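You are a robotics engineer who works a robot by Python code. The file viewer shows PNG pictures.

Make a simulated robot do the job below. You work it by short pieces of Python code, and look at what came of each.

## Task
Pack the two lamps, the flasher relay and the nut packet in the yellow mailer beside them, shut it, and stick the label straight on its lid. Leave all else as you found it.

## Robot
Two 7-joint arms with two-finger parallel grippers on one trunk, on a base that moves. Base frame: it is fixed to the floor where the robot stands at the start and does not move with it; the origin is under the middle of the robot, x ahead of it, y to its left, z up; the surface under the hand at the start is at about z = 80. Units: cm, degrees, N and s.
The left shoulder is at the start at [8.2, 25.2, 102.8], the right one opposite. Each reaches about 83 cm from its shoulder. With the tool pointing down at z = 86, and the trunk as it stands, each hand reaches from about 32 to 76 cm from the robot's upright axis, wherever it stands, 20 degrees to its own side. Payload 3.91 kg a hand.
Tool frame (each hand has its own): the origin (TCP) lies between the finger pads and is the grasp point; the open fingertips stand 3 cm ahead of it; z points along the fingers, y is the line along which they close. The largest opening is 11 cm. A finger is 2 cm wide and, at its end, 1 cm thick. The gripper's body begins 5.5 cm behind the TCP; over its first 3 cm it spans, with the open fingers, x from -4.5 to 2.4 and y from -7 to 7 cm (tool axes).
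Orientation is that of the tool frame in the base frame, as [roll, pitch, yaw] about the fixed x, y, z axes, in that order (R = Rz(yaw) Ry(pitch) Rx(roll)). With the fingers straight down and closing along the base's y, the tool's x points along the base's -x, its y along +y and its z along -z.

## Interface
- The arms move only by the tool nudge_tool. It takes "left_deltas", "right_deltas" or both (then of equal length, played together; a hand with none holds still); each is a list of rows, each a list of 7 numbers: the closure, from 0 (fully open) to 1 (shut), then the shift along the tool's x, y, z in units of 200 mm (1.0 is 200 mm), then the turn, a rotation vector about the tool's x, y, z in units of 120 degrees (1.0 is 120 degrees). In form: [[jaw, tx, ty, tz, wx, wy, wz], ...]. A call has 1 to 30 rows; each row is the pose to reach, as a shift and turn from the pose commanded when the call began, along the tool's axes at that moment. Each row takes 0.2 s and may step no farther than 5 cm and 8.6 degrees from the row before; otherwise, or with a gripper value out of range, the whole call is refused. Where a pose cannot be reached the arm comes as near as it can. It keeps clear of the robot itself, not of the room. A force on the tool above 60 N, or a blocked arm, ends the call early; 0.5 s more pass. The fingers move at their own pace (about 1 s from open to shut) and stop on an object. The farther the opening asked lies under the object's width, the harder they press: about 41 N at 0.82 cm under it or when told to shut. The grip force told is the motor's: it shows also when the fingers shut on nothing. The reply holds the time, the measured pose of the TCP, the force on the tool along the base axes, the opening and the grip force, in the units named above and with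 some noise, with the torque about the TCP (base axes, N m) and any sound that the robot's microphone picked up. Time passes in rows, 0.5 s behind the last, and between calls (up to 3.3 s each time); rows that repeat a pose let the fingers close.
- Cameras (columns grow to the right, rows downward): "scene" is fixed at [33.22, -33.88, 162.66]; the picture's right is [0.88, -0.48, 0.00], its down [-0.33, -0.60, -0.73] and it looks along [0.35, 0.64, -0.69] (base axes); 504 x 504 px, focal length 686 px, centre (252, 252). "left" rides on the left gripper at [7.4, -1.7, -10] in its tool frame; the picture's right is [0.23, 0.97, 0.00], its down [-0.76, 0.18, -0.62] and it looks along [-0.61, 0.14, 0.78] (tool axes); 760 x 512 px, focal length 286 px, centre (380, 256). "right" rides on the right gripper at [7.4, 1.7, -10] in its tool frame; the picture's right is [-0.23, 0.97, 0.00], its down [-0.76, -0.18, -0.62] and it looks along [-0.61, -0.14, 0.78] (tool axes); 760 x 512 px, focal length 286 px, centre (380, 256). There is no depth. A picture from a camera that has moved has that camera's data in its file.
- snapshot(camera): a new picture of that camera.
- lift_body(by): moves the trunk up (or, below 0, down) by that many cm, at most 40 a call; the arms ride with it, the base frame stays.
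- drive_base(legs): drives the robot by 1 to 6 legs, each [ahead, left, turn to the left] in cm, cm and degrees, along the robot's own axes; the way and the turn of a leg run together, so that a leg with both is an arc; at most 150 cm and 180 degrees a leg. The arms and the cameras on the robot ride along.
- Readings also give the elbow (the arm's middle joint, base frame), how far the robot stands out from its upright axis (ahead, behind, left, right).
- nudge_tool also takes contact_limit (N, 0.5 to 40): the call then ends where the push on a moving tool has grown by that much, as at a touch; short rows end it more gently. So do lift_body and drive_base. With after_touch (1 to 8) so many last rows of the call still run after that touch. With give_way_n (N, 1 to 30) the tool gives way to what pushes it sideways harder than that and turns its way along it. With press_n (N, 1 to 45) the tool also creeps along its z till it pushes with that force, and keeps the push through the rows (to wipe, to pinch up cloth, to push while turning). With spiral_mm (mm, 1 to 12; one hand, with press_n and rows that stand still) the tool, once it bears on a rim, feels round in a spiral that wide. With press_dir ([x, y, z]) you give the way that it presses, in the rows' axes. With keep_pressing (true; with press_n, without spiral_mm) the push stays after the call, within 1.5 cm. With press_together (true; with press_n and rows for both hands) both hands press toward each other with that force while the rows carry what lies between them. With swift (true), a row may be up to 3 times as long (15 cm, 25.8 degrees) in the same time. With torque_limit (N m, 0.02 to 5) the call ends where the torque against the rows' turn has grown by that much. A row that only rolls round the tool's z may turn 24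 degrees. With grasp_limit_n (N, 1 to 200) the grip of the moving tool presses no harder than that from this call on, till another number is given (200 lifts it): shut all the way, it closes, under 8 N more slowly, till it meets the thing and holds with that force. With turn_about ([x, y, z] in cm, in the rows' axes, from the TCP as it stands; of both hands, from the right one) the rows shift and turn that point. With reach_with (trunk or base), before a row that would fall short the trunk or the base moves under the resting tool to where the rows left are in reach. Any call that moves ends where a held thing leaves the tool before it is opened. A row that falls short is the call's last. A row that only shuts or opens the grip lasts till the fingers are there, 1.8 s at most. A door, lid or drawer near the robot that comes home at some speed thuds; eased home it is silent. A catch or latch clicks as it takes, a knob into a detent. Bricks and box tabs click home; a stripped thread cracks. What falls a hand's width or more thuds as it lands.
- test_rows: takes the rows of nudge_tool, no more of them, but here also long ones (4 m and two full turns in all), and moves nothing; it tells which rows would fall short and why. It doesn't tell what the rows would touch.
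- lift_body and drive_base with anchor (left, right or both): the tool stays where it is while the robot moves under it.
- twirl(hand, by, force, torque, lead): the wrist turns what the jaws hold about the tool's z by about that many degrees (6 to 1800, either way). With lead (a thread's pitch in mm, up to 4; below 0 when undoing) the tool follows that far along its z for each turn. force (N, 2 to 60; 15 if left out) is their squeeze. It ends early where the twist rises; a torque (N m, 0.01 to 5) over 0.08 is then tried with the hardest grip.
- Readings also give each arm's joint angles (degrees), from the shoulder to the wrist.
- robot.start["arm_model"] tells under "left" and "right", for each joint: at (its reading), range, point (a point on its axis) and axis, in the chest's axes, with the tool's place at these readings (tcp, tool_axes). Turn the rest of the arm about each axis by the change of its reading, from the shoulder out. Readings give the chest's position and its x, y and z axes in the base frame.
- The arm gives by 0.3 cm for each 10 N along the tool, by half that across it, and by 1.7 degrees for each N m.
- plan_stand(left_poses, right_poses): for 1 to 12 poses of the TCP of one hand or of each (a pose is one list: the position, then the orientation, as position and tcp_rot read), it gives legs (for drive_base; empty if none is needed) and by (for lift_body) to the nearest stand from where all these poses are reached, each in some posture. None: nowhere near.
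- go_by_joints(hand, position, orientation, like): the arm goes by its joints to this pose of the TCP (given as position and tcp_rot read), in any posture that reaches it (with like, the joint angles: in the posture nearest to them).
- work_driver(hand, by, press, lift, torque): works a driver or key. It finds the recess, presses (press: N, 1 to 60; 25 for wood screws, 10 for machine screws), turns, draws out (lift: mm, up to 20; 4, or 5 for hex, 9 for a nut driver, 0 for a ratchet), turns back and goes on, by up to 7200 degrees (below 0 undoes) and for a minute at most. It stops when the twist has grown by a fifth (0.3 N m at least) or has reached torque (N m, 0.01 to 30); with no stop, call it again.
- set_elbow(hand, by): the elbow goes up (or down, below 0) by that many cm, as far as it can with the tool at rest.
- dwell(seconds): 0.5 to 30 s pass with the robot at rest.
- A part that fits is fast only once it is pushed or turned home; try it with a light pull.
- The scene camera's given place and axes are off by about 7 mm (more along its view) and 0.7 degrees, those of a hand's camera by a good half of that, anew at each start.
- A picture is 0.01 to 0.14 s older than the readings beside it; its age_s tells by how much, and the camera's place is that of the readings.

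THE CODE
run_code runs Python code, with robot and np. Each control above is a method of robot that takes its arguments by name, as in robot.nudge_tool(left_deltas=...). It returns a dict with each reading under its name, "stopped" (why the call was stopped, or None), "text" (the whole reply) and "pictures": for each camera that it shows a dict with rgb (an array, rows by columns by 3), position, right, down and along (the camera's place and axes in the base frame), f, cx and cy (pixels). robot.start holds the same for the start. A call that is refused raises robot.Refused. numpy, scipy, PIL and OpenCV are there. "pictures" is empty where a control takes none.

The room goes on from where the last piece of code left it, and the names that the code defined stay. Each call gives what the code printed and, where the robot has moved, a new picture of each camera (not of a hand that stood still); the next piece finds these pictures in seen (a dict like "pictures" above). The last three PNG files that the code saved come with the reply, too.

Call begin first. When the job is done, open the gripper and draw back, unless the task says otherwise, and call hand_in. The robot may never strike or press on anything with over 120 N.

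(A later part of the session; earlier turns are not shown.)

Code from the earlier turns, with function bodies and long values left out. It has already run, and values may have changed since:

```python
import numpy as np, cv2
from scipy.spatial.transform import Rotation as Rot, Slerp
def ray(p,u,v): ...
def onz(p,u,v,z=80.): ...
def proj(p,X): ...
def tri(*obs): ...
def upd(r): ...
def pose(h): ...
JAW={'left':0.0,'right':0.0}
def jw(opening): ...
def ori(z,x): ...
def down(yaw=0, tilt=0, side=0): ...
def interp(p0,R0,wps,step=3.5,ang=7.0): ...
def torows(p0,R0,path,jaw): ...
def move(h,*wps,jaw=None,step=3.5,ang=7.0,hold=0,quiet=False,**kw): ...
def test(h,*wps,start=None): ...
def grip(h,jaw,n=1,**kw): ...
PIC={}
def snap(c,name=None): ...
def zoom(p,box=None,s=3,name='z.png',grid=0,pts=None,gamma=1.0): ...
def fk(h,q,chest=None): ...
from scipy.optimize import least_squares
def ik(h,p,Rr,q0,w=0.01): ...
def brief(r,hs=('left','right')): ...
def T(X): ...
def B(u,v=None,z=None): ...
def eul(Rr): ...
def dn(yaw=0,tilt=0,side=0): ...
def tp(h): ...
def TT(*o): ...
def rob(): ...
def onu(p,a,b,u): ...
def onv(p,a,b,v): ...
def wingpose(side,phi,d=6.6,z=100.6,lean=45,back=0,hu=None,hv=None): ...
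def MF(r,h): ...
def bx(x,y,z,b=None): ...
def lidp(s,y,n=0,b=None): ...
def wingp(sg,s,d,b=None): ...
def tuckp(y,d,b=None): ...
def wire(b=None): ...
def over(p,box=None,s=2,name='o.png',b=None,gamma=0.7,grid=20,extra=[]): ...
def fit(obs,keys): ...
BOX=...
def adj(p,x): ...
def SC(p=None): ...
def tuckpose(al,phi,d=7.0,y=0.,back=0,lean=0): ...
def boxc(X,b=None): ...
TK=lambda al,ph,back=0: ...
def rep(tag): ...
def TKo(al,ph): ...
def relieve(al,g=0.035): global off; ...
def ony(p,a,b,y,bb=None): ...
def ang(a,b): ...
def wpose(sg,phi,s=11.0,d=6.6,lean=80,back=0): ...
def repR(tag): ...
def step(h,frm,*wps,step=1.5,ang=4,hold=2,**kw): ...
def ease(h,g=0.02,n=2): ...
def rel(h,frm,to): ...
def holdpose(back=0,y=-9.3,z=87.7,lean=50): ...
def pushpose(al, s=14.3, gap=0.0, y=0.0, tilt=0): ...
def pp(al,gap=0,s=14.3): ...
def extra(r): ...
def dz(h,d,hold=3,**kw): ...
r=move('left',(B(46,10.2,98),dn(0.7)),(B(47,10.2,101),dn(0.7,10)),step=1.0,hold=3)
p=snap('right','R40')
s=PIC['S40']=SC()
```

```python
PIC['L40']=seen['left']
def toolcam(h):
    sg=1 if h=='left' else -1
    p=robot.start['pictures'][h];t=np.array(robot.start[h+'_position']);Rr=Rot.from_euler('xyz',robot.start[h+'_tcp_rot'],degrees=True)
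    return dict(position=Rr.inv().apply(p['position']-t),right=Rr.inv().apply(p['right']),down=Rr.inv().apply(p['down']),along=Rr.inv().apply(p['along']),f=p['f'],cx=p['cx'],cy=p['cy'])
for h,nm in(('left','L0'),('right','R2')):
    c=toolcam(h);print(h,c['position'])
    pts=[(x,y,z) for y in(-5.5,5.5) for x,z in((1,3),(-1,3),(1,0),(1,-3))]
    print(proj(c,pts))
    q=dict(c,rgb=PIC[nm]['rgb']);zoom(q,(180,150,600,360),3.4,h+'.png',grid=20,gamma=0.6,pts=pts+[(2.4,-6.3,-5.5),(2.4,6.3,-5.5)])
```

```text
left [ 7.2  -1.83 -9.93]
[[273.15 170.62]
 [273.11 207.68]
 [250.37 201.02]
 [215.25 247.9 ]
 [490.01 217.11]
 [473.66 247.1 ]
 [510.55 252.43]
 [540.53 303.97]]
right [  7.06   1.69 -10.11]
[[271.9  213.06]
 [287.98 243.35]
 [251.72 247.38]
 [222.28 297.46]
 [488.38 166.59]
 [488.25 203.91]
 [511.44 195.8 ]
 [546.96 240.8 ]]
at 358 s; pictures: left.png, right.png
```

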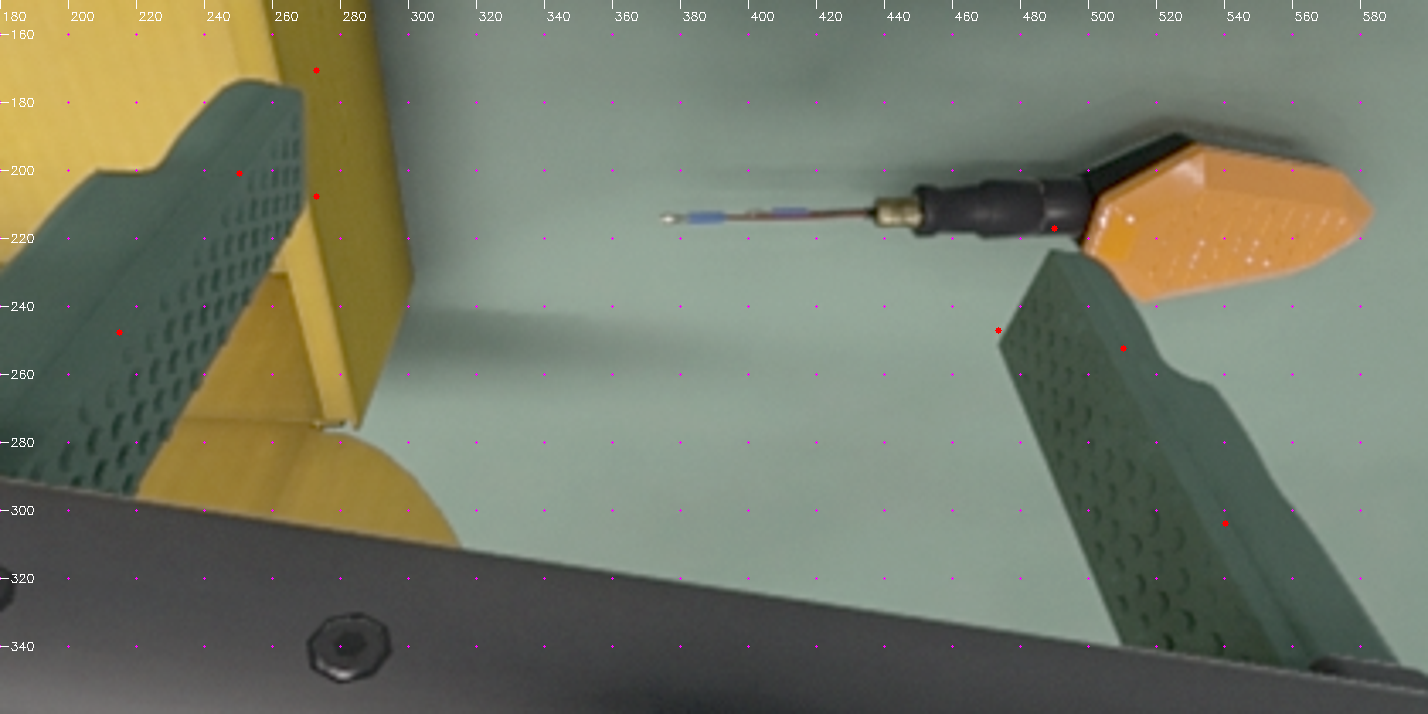

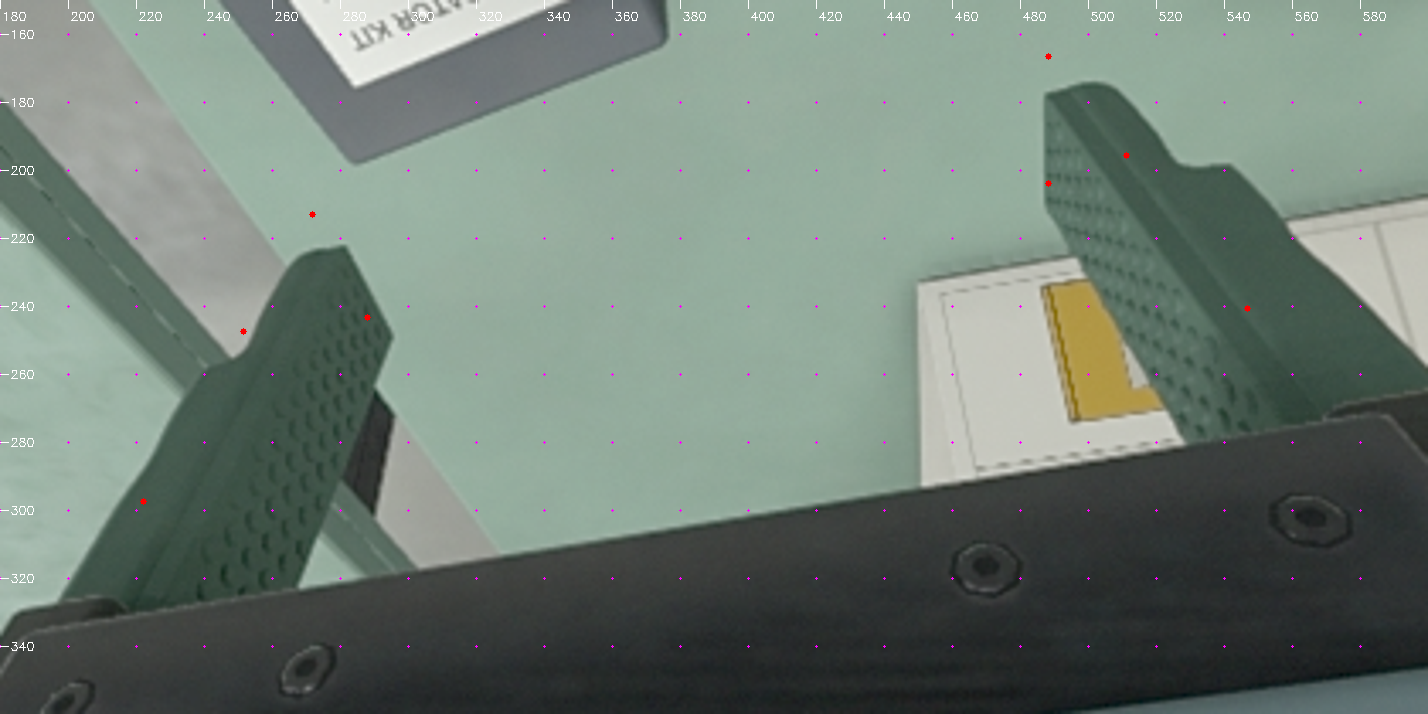

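```python
OBS={'A':dict(R2=(278,14.5),R5=(369,129),R6=(418,103),R9=(229,74),R4=(391,239)),
'B':dict(R2=(199,61),R5=(306,155),R6=(355,139),R9=(162,107),R4=(328,270),R1=(235,252)),
'C':dict(R2=(284,176),R5=(357,226),R6=(401,202),R9=(250,191),R10=(222,107),R11=(200,166),R8=(42,112),R12=(143,76)),
'D':dict(R2=(348,149.5),R5=(403,210),R6=(448,174),R9=(302,170),R10=(279,56),R11=(267,113),R8=(138,55),R12=(245,107),R1=(306,270)),
'cbr':dict(R2=(450,232),R3=(296,9),R5=(468,260),R7=(391,150),R8=(399,202),R9=(407,221),R10=(447,152),R11=(460,192),R12=(287,218),R34=(232,147),L40=(95,214),L28=(398,287),L22=(412,194)),
'cbl':dict(R33=(255,97),L9=(131,108),L22=(524,92),L31=(487,95),L33=(438,81),L28=(503,86),L21=(470,175),L40=(384,277)),
'ctl':dict(L22=(610,324),L31=(558,309),L9=(70,361),R9=(678,356)),
'w2':dict(L0=(376,214),L1=(379,163),L2=(400.3,271),L3=(350.3,292)),
'w1':dict(L0=(399,97.5),L1=(393,74),L2=(309.5,243),L3=(212,290),L6=(348.7,293)),
'w1b':dict(L7=(349,259),L8=(34,9),L17=(205,145),L19=(326,134),L22=(309.5,138)),
'w2b':dict(L7=(394,261),L8=(89,80),L17=(212,203),L19=(314,221),L22=(342.4,146.3)),
'rel':dict(L11=(419,268.5),L12=(527,224),L18=(410.5,177))}
TC={h:toolcam(h) for h in('left','right')}
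def cadj(p,h,x):
    c=TC[h];M=np.stack([p['right'],p['down'],p['along']],1);Mc=np.stack([c['right'],c['down'],c['along']],1)
    Rt=M@Mc.T
    q=dict(p);q['position']=p['position']+Rt@x[:3]
    M2=Rt@Rot.from_rotvec(np.radians(x[3:6])).as_matrix()@Mc
    q['right'],q['down'],q['along']=M2.T
    return q
ob=[]
for n,d in OBS.items():
    for k,uv in d.items():
        uv=np.array(uv,float)
        if n in 'ABCD':
            g=cv2.cvtColor(PIC[k]['rgb'],cv2.COLOR_RGB2GRAY)
            w=cv2.cornerSubPix(g,(uv-0.5).astype(np.float32).reshape(1,1,2).copy(),(3,3),(-1,-1),(3,30,0.01))[0,0]+0.5
            if np.linalg.norm(w-uv)<2.5:uv=w
        ob.append((n,k,uv))
names=list(OBS)
X0=np.array([tri(*[(PIC[k],*uv) for n,k,uv in ob if n==m])[0] for m in names])
FT={'left':[((1,-5.5),(269,176.5)),((-1,-5.5),(269.5,211.5)),((1,5.5),(489,223.5)),((-1,5.5),(474,251.5))],'right':[((1,5.5),(487.3,177)),((-1,5.5),(487.5,210)),((1,-5.5),(281.5,222.3)),((-1,-5.5),(295.5,249))]}
def res(x):
    cx={'left':x[:6],'right':x[6:12]};fw=x[12];X=x[13:].reshape(-1,3);o=[]
    for n,k,uv in ob:
        h='left' if k[0]=='L' else 'right'
        o.append((proj(cadj(PIC[k],h,cx[h]),X[names.index(n)])-uv)/1.5)
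    for h in FT:
        for (a,y),uv in FT[h]: o.append(proj(cadj(TC[h],h,cx[h]),[a*fw,y,3.0])-uv)
    return np.r_[np.concatenate(o),x[:12]/0.5]
sol=least_squares(res,np.r_[np.zeros(12),0.9,X0.ravel()],loss='soft_l1')
CX={'left':sol.x[:6],'right':sol.x[6:12]};print(CX,sol.x[12])
XS=dict(zip(names,sol.x[13:].reshape(-1,3)))
for n in names:print(n,T(XS[n]))
print(np.round(res(sol.x)[:-12],1))
def HC(h,p=None): return cadj(p or snap(h),h,CX[h])
```

```text
{'left': array([ 0.15,  0.1 ,  0.36,  0.07, -0.2 ,  0.14]), 'right': array([ 0.71, -0.01, -0.4 , -0.02, -0.02,  0.42])} 0.9407559375435326
A [ 39.26 -36.88  87.35]
B [ 40.3  -44.41  87.24]
C [ 51.61 -42.87  87.44]
D [ 50.6  -35.4   87.29]
cbr [ 72.92 -25.01  79.99]
cbl [74.75 17.18 80.26]
ctl [ 89.89  16.28 106.26]
w2 [53.28 33.03 83.37]
w1 [42.95 34.43 83.27]
w1b [48.2  -0.07 83.6 ]
w2b [53.76 -0.23 83.62]
rel [92.99 51.59 82.72]
[-0.5  0.8  0.   0.5  0.9 -0.9 -0.3 -1.3  0.2  0.5 -0.2  0.8  0.2 -0.2  0.3  0.6 -0.6 -1.6  0.2  0.1  0.8 -0.3 -0.1  0.9 -4.6  0.5  0.7 -0.7 -0.3 -0.4 -0.5
  0.2 -0.   0.6  0.2 -1.   0.3  0.4 -0.7  0.8 -0.5  0.4  5.5  1.9 -0.2 -0.6 -0.6  0.2 -0.   0.6  0.6 -1.3  0.3 -0.4  0.3 -0.1  0.1  0.9 -1.4 -0.3  0.9  0.3
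 -0.1 -0.3 -0.3 -0.9  0.4  0.1  0.1  0.2  0.1  0.4  1.1 -0.1 -0.6  0.1  0.1  0.3  0.4 -0.3  1.   0.3 -1.1 -0.  -0.1  0.6 -0.6 -0.1  0.4  0.5 -1.2 -0.1  0.8
 -0.5 -0.4 -0.1  0.4 -0.3  0.   0.3  3.1  0.3 -1.2 -0.7  0.2 -0.6  0.   0.9 -0.2 -0.  -0.4 -0.  -0.3 -0.3 -0.6  0.3  0.7 -0.1 -0.8  0.2 -0.  -0.6  0.1  0.2
 -0.3 -0.3 -0.4 -0.2  0.2 -0.6 -0.2  1.7  0.  -0.5 -0.7  0.9  0.1  0.5  0.2 -0.4  0.1  0.1  0.1 -0.4 -0.2  1.2 -1.   0.2  0.3 -0.8  0.4  0.2  0.3  0.1  0.4
 -0.7 -0.1 -0.5 -0.2  0.5 -0.1  0.2  0.2 -0.4  0.3 -0.5]
at 358 s; pictures: none, as the robot has not moved
```

```python
R40=HC('right',PIC['R40']);L40=HC('left',PIC['L40'])
BOX.update(al=11.5,W=13.85,D=17.7,H=87.5)
b=fit([(R40,lambda b:bx(-b['D'],-b['W'],b['H'],b),(403,157)),(R40,lambda b:bx(0.1,-b['W'],b['H'],b),(215.5,204)),(R40,lambda b:bx(-b['D'],-b['W'],80.0,b),(386,67.5)),(R40,lambda b:bx(0.1,-b['W'],80.0,b),(204,124.5)),
(R40,lambda b:lidp(17.25,-12.75,-0.15,b),(405,207.5)),(L40,lambda b:lidp(17.25,12.75,-0.15,b),(609,121)),(L40,lambda b:bx(-b['D'],b['W'],b['H'],b),(605,90)),(L40,lambda b:bx(0.1,-b['W'],b['H'],b),(221,207)),(L40,lambda b:bx(0.1,b['W'],b['H'],b),(479,256)),(L40,lambda b:bx(-b['D']+.15,0,b['H']-0.6,b),(403,25))],['u','v','yaw','al','W','D','H'])
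over(R40,(160,40,520,330),3,'a.png',b=b);over(L40,(120,0,660,300),2.5,'b.png',b=b)
```

```text
{'u': np.float64(59.08), 'v': np.float64(10.47), 'yaw': np.float64(1.01), 'al': np.float64(11.76), 'W': np.float64(13.89), 'D': np.float64(17.6), 'H': np.float64(87.35)} res [ 1.8 -0.8 -1.   0.8  2.2 -0.6 -2.   2.4  1.1  1.5 -0.2 -1.6 -1.1 -2.5 -0.7 -0.   0.3 -0.2  1.8  4.5]
at 358 s; pictures: a.png, b.png
```

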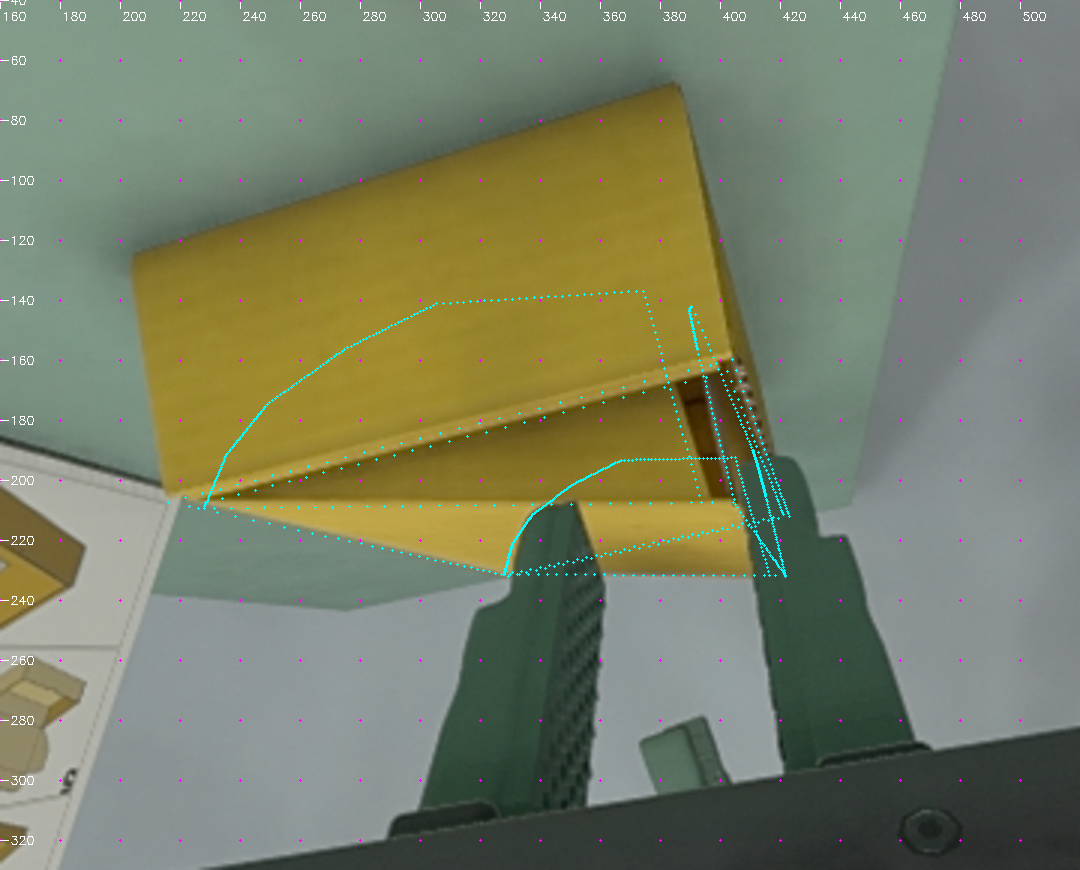

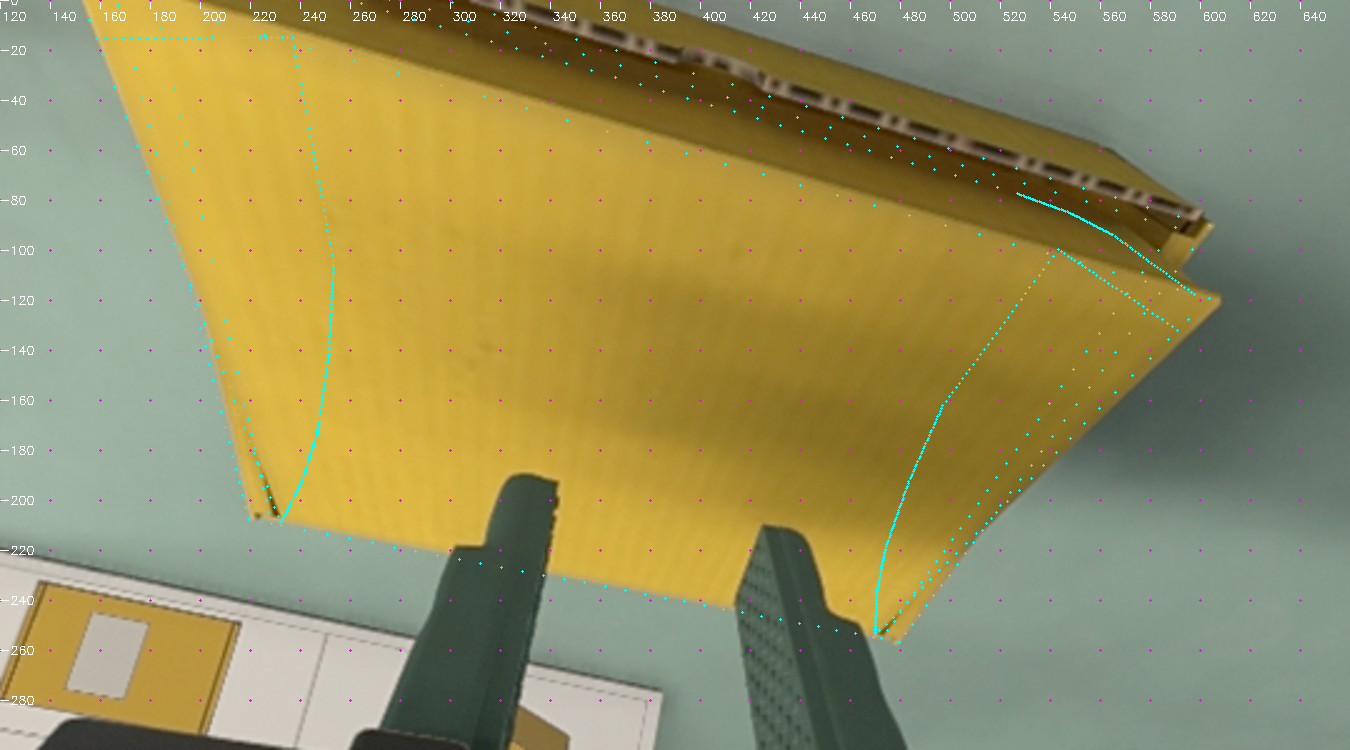

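```python
BOX.update(u=59.08,v=10.47,yaw=1.0,al=11.8);HZ=87.45;LL=17.15
r=upd(robot.drive_base(legs=[[-6,0,0]],contact_limit=10));print(rob(),r['stopped'])
def presspose(up=0,lean=35,x=-13):
    Rr=dn(90+BOX['yaw'],lean);return bx(x,-13.89,87.4+up)-Rr.apply([-0.1,0,3]),Rr
r=move('right',(B(43,-10,96),dn(90,40)),presspose(2.5),jaw=jw(6),step=2,hold=2)
p=HC('right');over(p,(100,60,560,330),3,'a.png')
s=SC();over(s,(20,260,330,504),4,'s.png')
```

```text
[0.88 6.88 0.  ] None
 right: pos [46.59, 3.55, 92.47] rot [-179.8, 35.0, -77.7] F [-0.8, 0.5, -0.1] T [0.02, 0.02, -0.01] open 5.99 grip 0.1
  {'stopped': None, 't': 361.6, "right joints allow a turn about the tool's z of": [240.0, -130.0]}
  q [112.5, 48.3, -108.5, 110.3, 106.7, -43.4, -40.6] elbow [38.07, -34.49, 117.51]
at 362 s; pictures: scene, right, left, a.png, s.png
```

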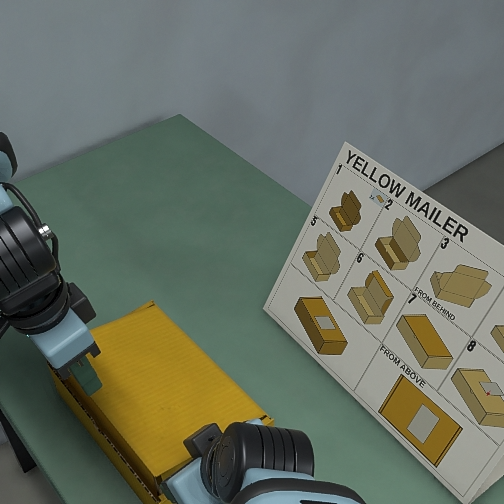

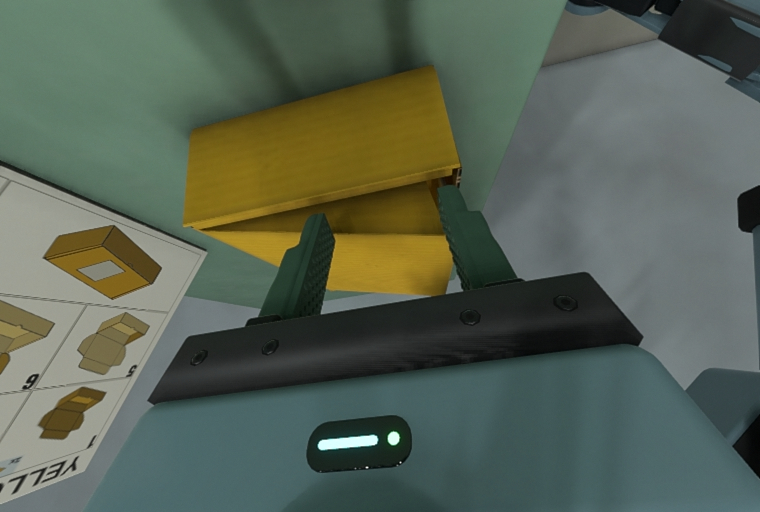

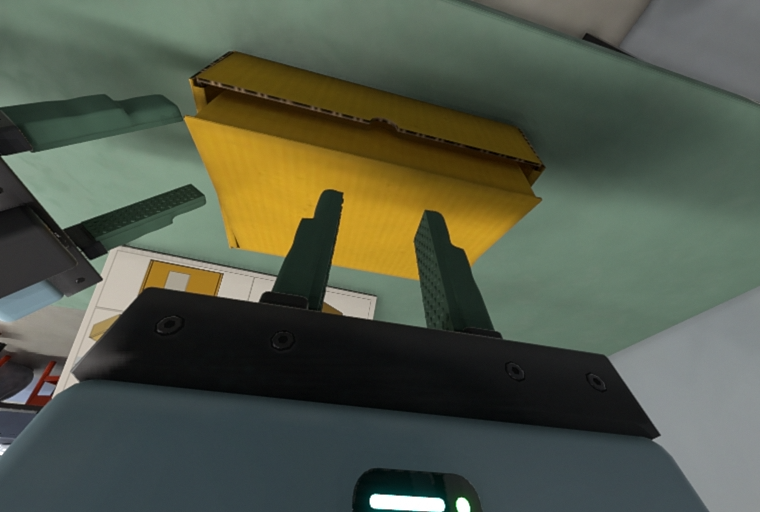

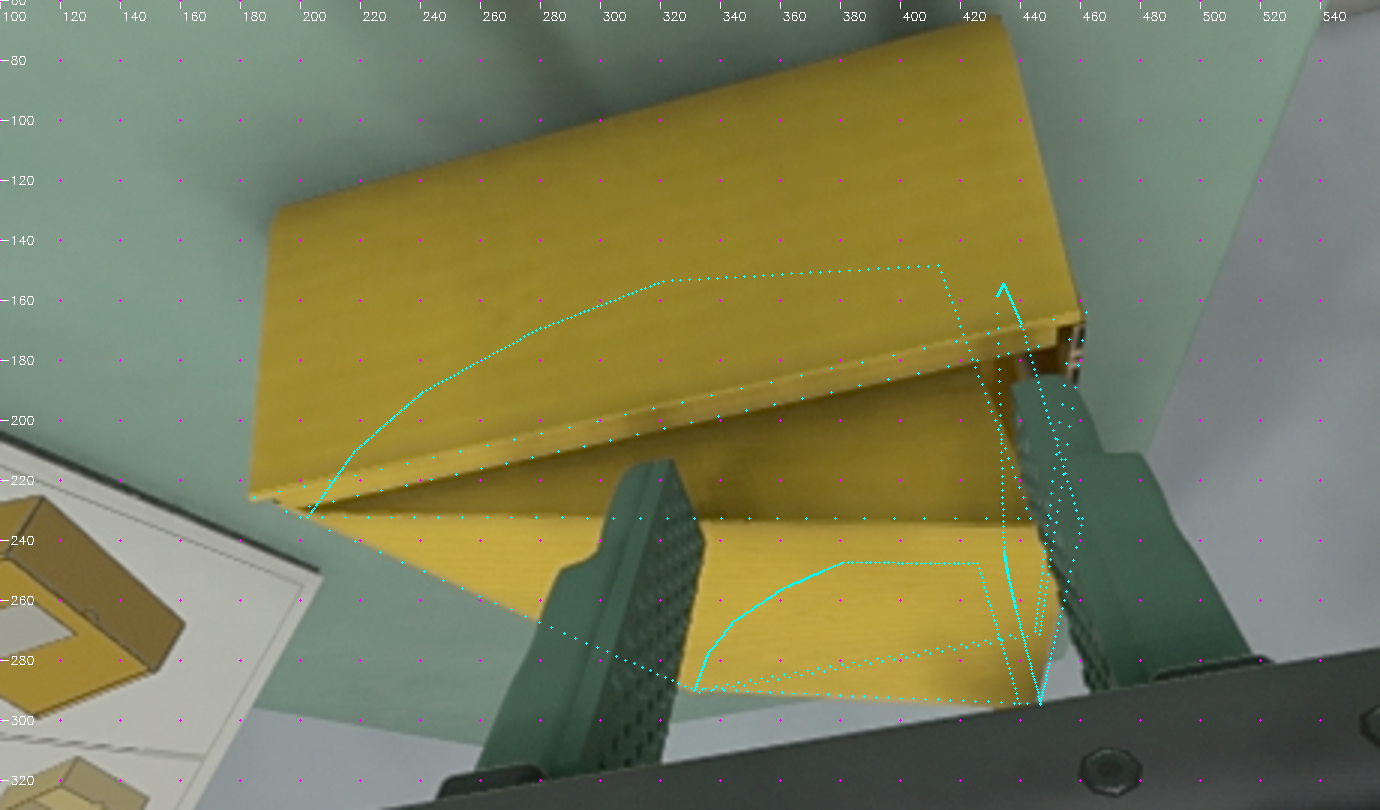

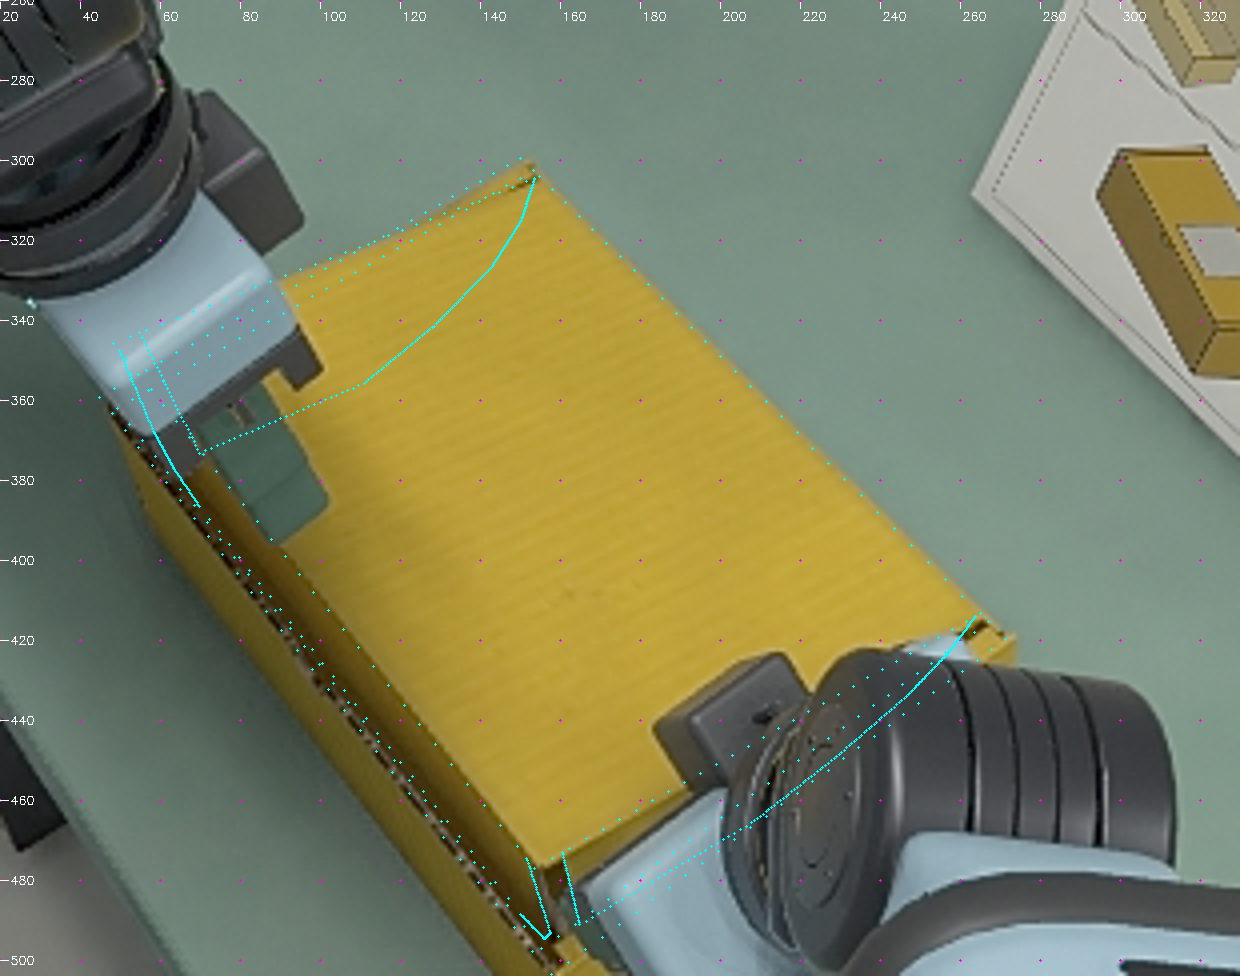

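```python
r=move('right',presspose(-0.6),step=0.5,contact_limit=3)
print(boxc(pose('right')[0]),boxc(presspose(0)[0]))
p,Rr=pose('right')
r=upd(robot.nudge_tool(right_deltas=[[JAW['right'],0,0,0,0,0,0]]*8,press_n=12,press_dir=list(map(float,Rr.inv().apply([0,0,-1]))),keep_pressing=True));brief(r,('right',));print(extra(r))
def liftpose(al,phi=115,pit=57,d=2.2,y=-2,gap=0):
    b=dict(BOX,al=al,tk=phi);Rr=dn(BOX['yaw'],90-pit)
    ed=tuckp(y,1,b)-tuckp(y,0,b);m=np.cross(ed,bx(0,1,0)-bx(0,0,0));
    if m@(tuckp(y,0,b)-lidp(0,y,0,b))<0:m=-m
    rel=pit-(al-(phi-90))
    if rel>=0: c=tuckp(y,d,b);tip=[-0.94,0,3]
    else: c=tuckp(y,d+1.88,b);tip=[0.94,0,3]
    return c+m*(0.15+gap)-Rr.apply(tip),Rr
for al in(11.8,40,80,85,118):print(al,T(liftpose(al)[0]))
test('left',liftpose(11.8,105,gap=2.5),liftpose(11.8),liftpose(40),liftpose(80),liftpose(120))
```

```text
right: pos [46.58, 3.32, 89.91] rot [179.9, 34.8, -78.4] F [0.7, -0.1, 0.8] T [-0.04, -0.02, -0.05] open 5.99 grip 0.1
  {'stopped': "stopped in row 7 (right hand): the force on the tool changed by as much as was asked; the commanded pose now lies on the row's line, as far along as the tool got", 't': 363.4, "right joints allow a turn about the tool's z of": [240.0, -130.0], 'stopped in row 7 (right hand)': "the force on the tool changed by as much as was asked; the commanded pose now lies on the row's line, as far along as the tool got"}
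  q [111.4, 47.5, -110.5, 109.2, 105.6, -41.0, -41.2] elbow [38.17, -34.4, 116.44]
[-12.99 -15.79  89.91] [-13.   -15.69  89.8 ]
 right: pos [46.57, 3.33, 89.86] rot [-179.8, 35.5, -78.1] F [-0.6, -1.9, 12.4] T [0.2, 0.08, -0.04] open 5.97 grip 0.0
  {'stopped': None, 't': 365.2, "right joints allow a turn about the tool's z of": [250.0, -130.0]}
  q [110.8, 47.7, -110.1, 109.1, 105.9, -40.6, -42.0] elbow [38.07, -34.19, 116.02]
[]
11.8 [40.26  8.14 90.79]
40 [42.84  8.19 98.39]
80 [ 51.83   8.34 105.2 ]
85 [ 53.17   8.37 105.65]
118 [ 62.25   8.53 105.98]
every row is in reach
at 365 s; pictures: scene, right
```

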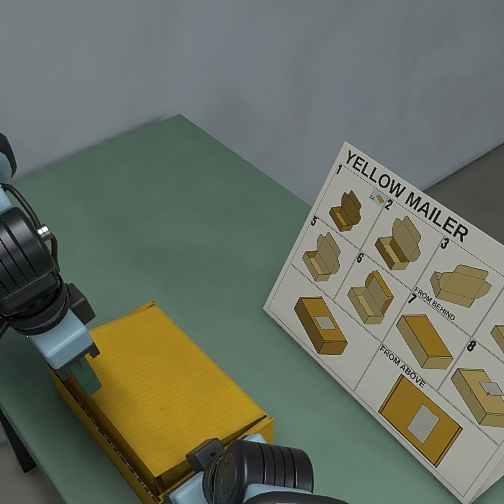

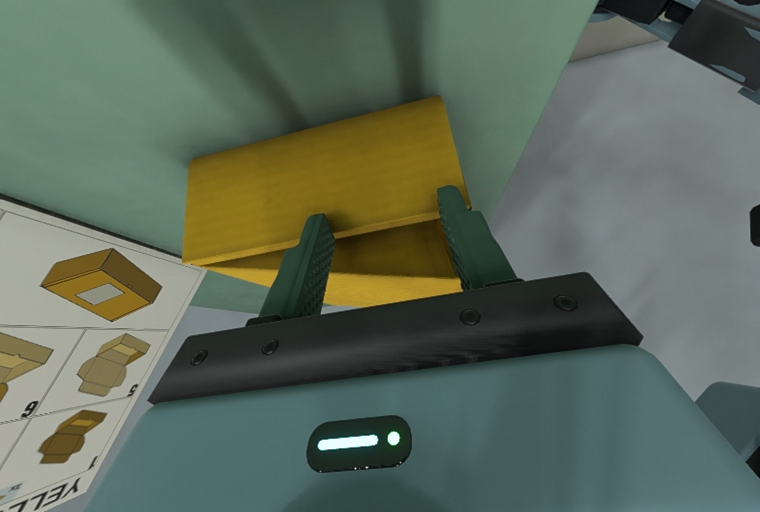

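```python
r=move('left',(B(38,8.2,97),dn(1,25)),liftpose(11.8,105,gap=2.5),step=2,hold=1)
r=move('left',liftpose(11.8,105,gap=0.6),step=0.6,contact_limit=3,hold=2);rep('gap')
if not r['stopped']:
    r=step('left',liftpose(11.8,105,gap=0.6),liftpose(11.8,116),step=0.3,hold=3);rep('in')
    prev=11.8
    for al in(18,26,35):
        r=step('left',liftpose(prev,116),liftpose((prev+al)/2,116),liftpose(al,116),step=0.4,hold=3);prev=al
        if rep(al):break
s=SC();over(s,(20,260,330,504),4,'s.png',b=dict(BOX,al=prev,tk=116))
```

```text
left: pos [35.11, 15.16, 90.65] rot [-179.7, 32.9, -167.9] F [-0.1, 0.0, -0.7] T [0.02, 0.01, -0.02] open 3.99 grip 0.0
  {'stopped': None, 't': 368.0, "left joints allow a turn about the tool's z of": [30.0, -80.0]}
  q [134.5, -5.6, -130.0, 126.7, 56.3, -67.2, 143.8] elbow [31.33, 33.35, 129.01]
 left: pos [37.29, 15.26, 90.76] rot [179.7, 32.9, -168.2] F [0.2, -0.3, 0.3] T [0.03, 0.04, 0.02] open 3.99 grip 0.1
  {'stopped': None, 't': 369.6, "left joints allow a turn about the tool's z of": [40.0, -90.0]}
  q [134.1, -2.9, -128.4, 124.3, 57.5, -67.8, 138.3] elbow [31.79, 34.81, 128.16]
gap [39.5   7.93 90.76] FL [0.19 0.13 0.03] TL [0.04 0.03 0.02] FR [-0.33 -2.33 11.32] 3.99 [134.1, -2.9, -128.4, 124.3, 57.5, -67.8, 138.3] [ 37.8   28.17 128.16]
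in [40.54  8.02 90.75] FL [-1.45 -0.24 -0.19] TL [0.01 0.02 0.  ] FR [ 0.01 -2.57 10.66] 3.99 [134.2, -2.1, -128.6, 122.9, 57.8, -66.7, 136.3] [ 37.57  28.97 128.11]
18 [40.73  7.92 92.66] FL [-1.52 -0.26  0.01] TL [-0.03  0.05 -0.04] FR [-0.32 -2.63 11.  ] 3.99 [136.3, -0.8, -126.7, 123.6, 60.4, -66.8, 134.2] [ 37.39  29.21 129.06]
26 [41.22  7.92 94.99] FL [-1.4   0.26 -0.04] TL [ 0.01 -0.   -0.02] FR [ 0.12 -2.69 10.89] 3.99 [138.9, 1.1, -124.5, 123.9, 63.7, -66.6, 131.0] [ 36.63  30.46 131.12]
35 [42.3   8.02 97.17] FL [-1.76 -0.07  0.25] TL [-0.    0.03 -0.01] FR [-1.92 -2.62 12.54] 3.99 [142.0, 2.6, -123.5, 123.1, 67.4, -64.9, 127.0] [ 35.87  31.5  132.83]
at 377 s; pictures: scene, left, s.png
```

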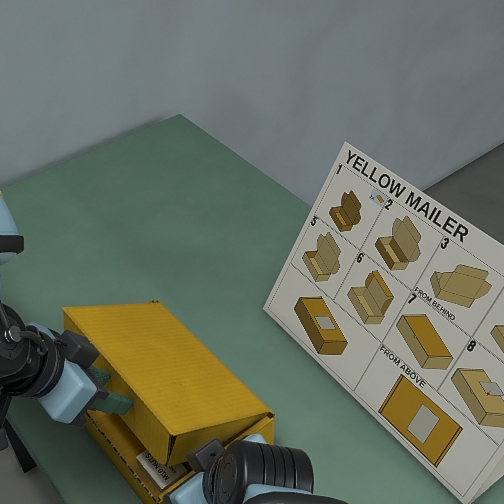

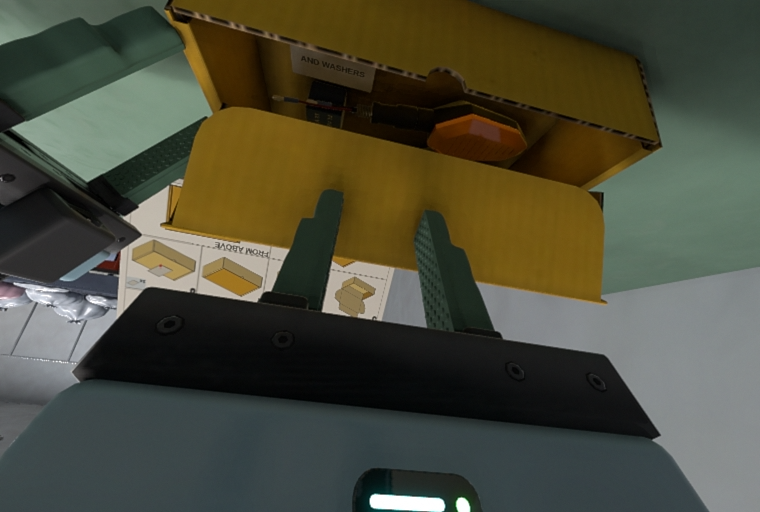

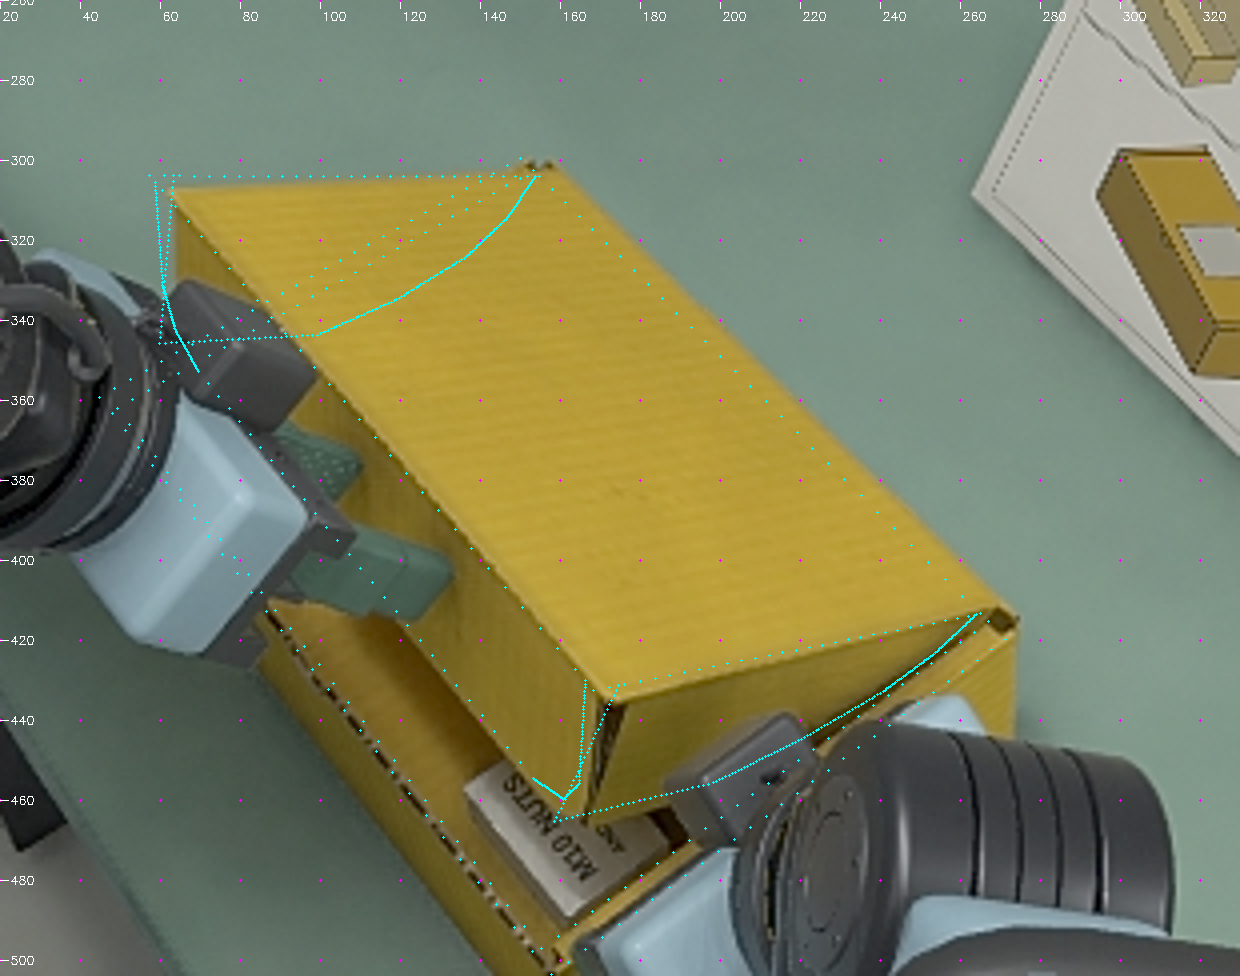

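```python
r=step('left',liftpose(35,116),liftpose(35,120),step=0.3,hold=2);rep('more')
prev=35
for al in(45,55,65,75,86,95,104,112,120):
    r=step('left',liftpose(prev,120),liftpose((prev+al)/2,120),liftpose(al,120),step=0.5,hold=3);prev=al
    if rep(al):break
s=SC();over(s,(20,180,400,504),3.5,'s.png',b=dict(BOX,al=prev,tk=116))
```

```text
more [42.54  8.16 97.11] FL [-1.66 -0.17  0.25] TL [-0.03  0.01 -0.03] FR [-1.73 -2.41 12.64] 3.99 [142.0, 2.7, -123.5, 122.9, 67.4, -64.9, 126.8] [ 36.12  31.19 132.61]
45 [44.04  8.12 99.67] FL [-2.15 -0.43  0.94] TL [-0.03  0.01 -0.05] FR [-1.4  -2.18 12.43] 3.99 [144.1, 5.1, -121.9, 121.0, 71.2, -64.3, 121.1] [ 35.47  32.58 134.14]
55 [ 45.92   8.05 101.64] FL [-1.73  0.83  0.86] TL [-0.01  0.04 -0.02] FR [-1.61 -2.28 12.27] 3.97 [145.3, 6.7, -120.6, 117.9, 74.6, -63.9, 115.4] [ 35.66  33.57 134.35]
65 [ 48.19   8.14 103.35] FL [-1.88 -0.17  1.33] TL [-0.02  0.   -0.04] FR [-1.34 -2.26 12.38] 3.97 [146.0, 7.9, -120.4, 113.9, 77.5, -62.8, 109.4] [ 34.44  34.02 134.89]
75 [ 50.74   8.14 104.7 ] FL [-2.49  0.64  3.98] TL [-0.07 -0.06 -0.07] FR [-0.97 -2.38 11.82] 3.97 [145.5, 8.7, -119.8, 109.1, 79.5, -62.5, 103.5] [ 34.81  34.83 134.93]
86 [ 53.72   8.22 105.69] FL [-3.05 -0.3   7.28] TL [-0.08  0.02 -0.06] FR [-0.41 -2.12 11.74] 3.97 [144.2, 8.9, -119.8, 102.8, 81.6, -61.5, 96.9] [ 35.06  34.72 134.47]
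95 [ 56.3    8.29 106.3 ] FL [-1.79 -0.18  8.23] TL [-0.07 -0.03 -0.05] FR [-1.03 -2.55 11.34] 3.97 [143.3, 8.4, -120.0, 97.7, 83.2, -60.7, 92.1] [ 35.12  34.46 133.9 ]
104 [ 58.63   8.28 106.71] FL [-0.55 -0.48  8.48] TL [-0.05 -0.05 -0.03] FR [-0.87 -2.18 11.71] 3.97 [141.3, 7.9, -119.7, 92.0, 84.1, -60.4, 87.4] [ 36.03  34.14 132.79]
112 [ 60.82   8.28 106.47] FL [ 0.57 -0.36  8.58] TL [-0.06 -0.1  -0.06] FR [-0.61 -2.26 11.71] 3.97 [140.7, 6.7, -120.5, 86.7, 85.8, -59.2, 83.2] [ 36.44  33.71 132.26]
120 [ 63.1    8.34 106.06] FL [ 1.82 -2.09  9.01] TL [-0.04 -0.14 -0.04] FR [-1.12 -2.08 11.91] 3.97 [138.2, 5.8, -120.2, 81.4, 86.1, -58.7, 79.4] [ 36.83  32.96 131.08]
at 396 s; pictures: scene, left, s.png
```

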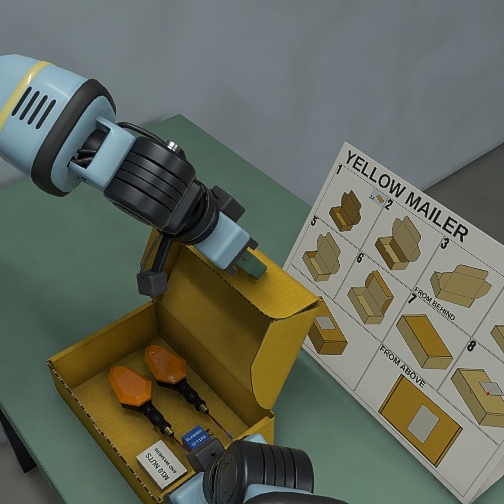

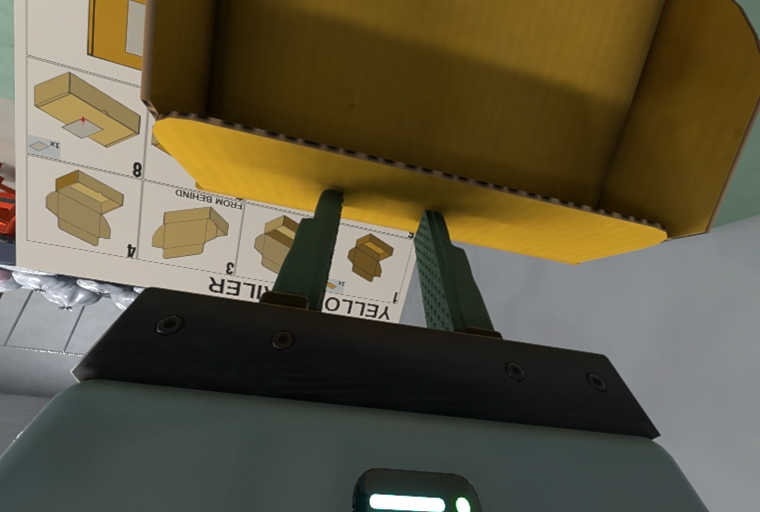

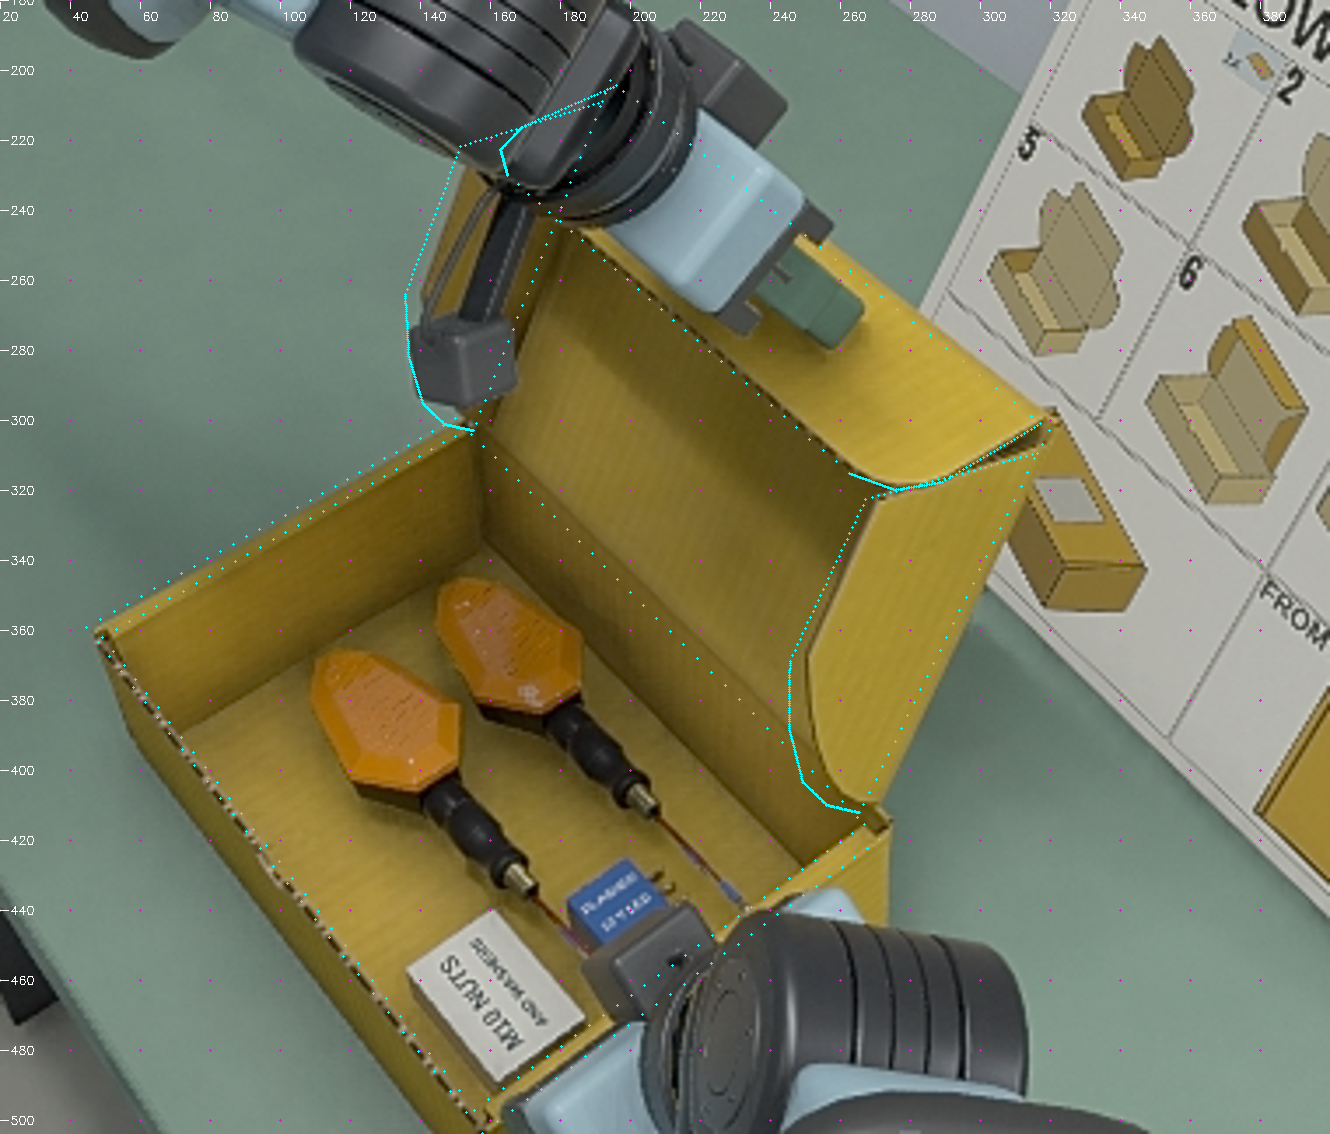

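```python
r=step('left',liftpose(120,120),liftpose(115,116),liftpose(108,114),liftpose(100,112),step=0.5,hold=2);rep('back')
r=step('left',liftpose(100,112),liftpose(100,105,gap=4),step=0.5,hold=2);rep('off')
r=move('left',(B(54,24,111),dn(-50,25,15)),(B(55,36,107),dn(-89,45)),step=2.5,hold=2)
p=PIC['L41']=HC('left');zoom(p,(200,0,520,330),3.5,'z.png',grid=20,gamma=0.7)
s=PIC['S41']=SC();over(s,(20,180,400,504),3.5,'s.png',b=dict(BOX,al=95,tk=105))
```

```text
back [ 57.45   8.31 106.7 ] FL [-0.31  0.22  0.07] TL [-0.02  0.04  0.  ] FR [-1.62 -2.44 11.89] 3.97 [143.9, 8.2, -119.7, 94.8, 85.1, -60.9, 88.8] [ 35.53  34.14 133.83]
off [ 57.09   8.26 111.28] FL [ 0.35 -0.11  0.48] TL [ 0.    0.   -0.03] FR [-1.38 -2.58 12.72] 3.97 [147.4, 9.3, -116.8, 93.7, 90.0, -64.1, 84.6] [ 34.22  35.05 135.45]
 left: pos [47.12, 45.69, 106.86] rot [-179.9, 45.1, 102.2] F [-0.7, 0.3, 0.2] T [-0.01, 0.01, 0.01] open 3.97 grip 0.1
  {'stopped': None, 't': 404.5, "left joints allow a turn about the tool's z of": [100.0, -260.0]}
  q [122.6, 59.1, -100.6, 84.1, 137.9, -71.5, -72.4] elbow [13.8, 63.09, 120.37]
at 405 s; pictures: scene, left, z.png, s.png
```

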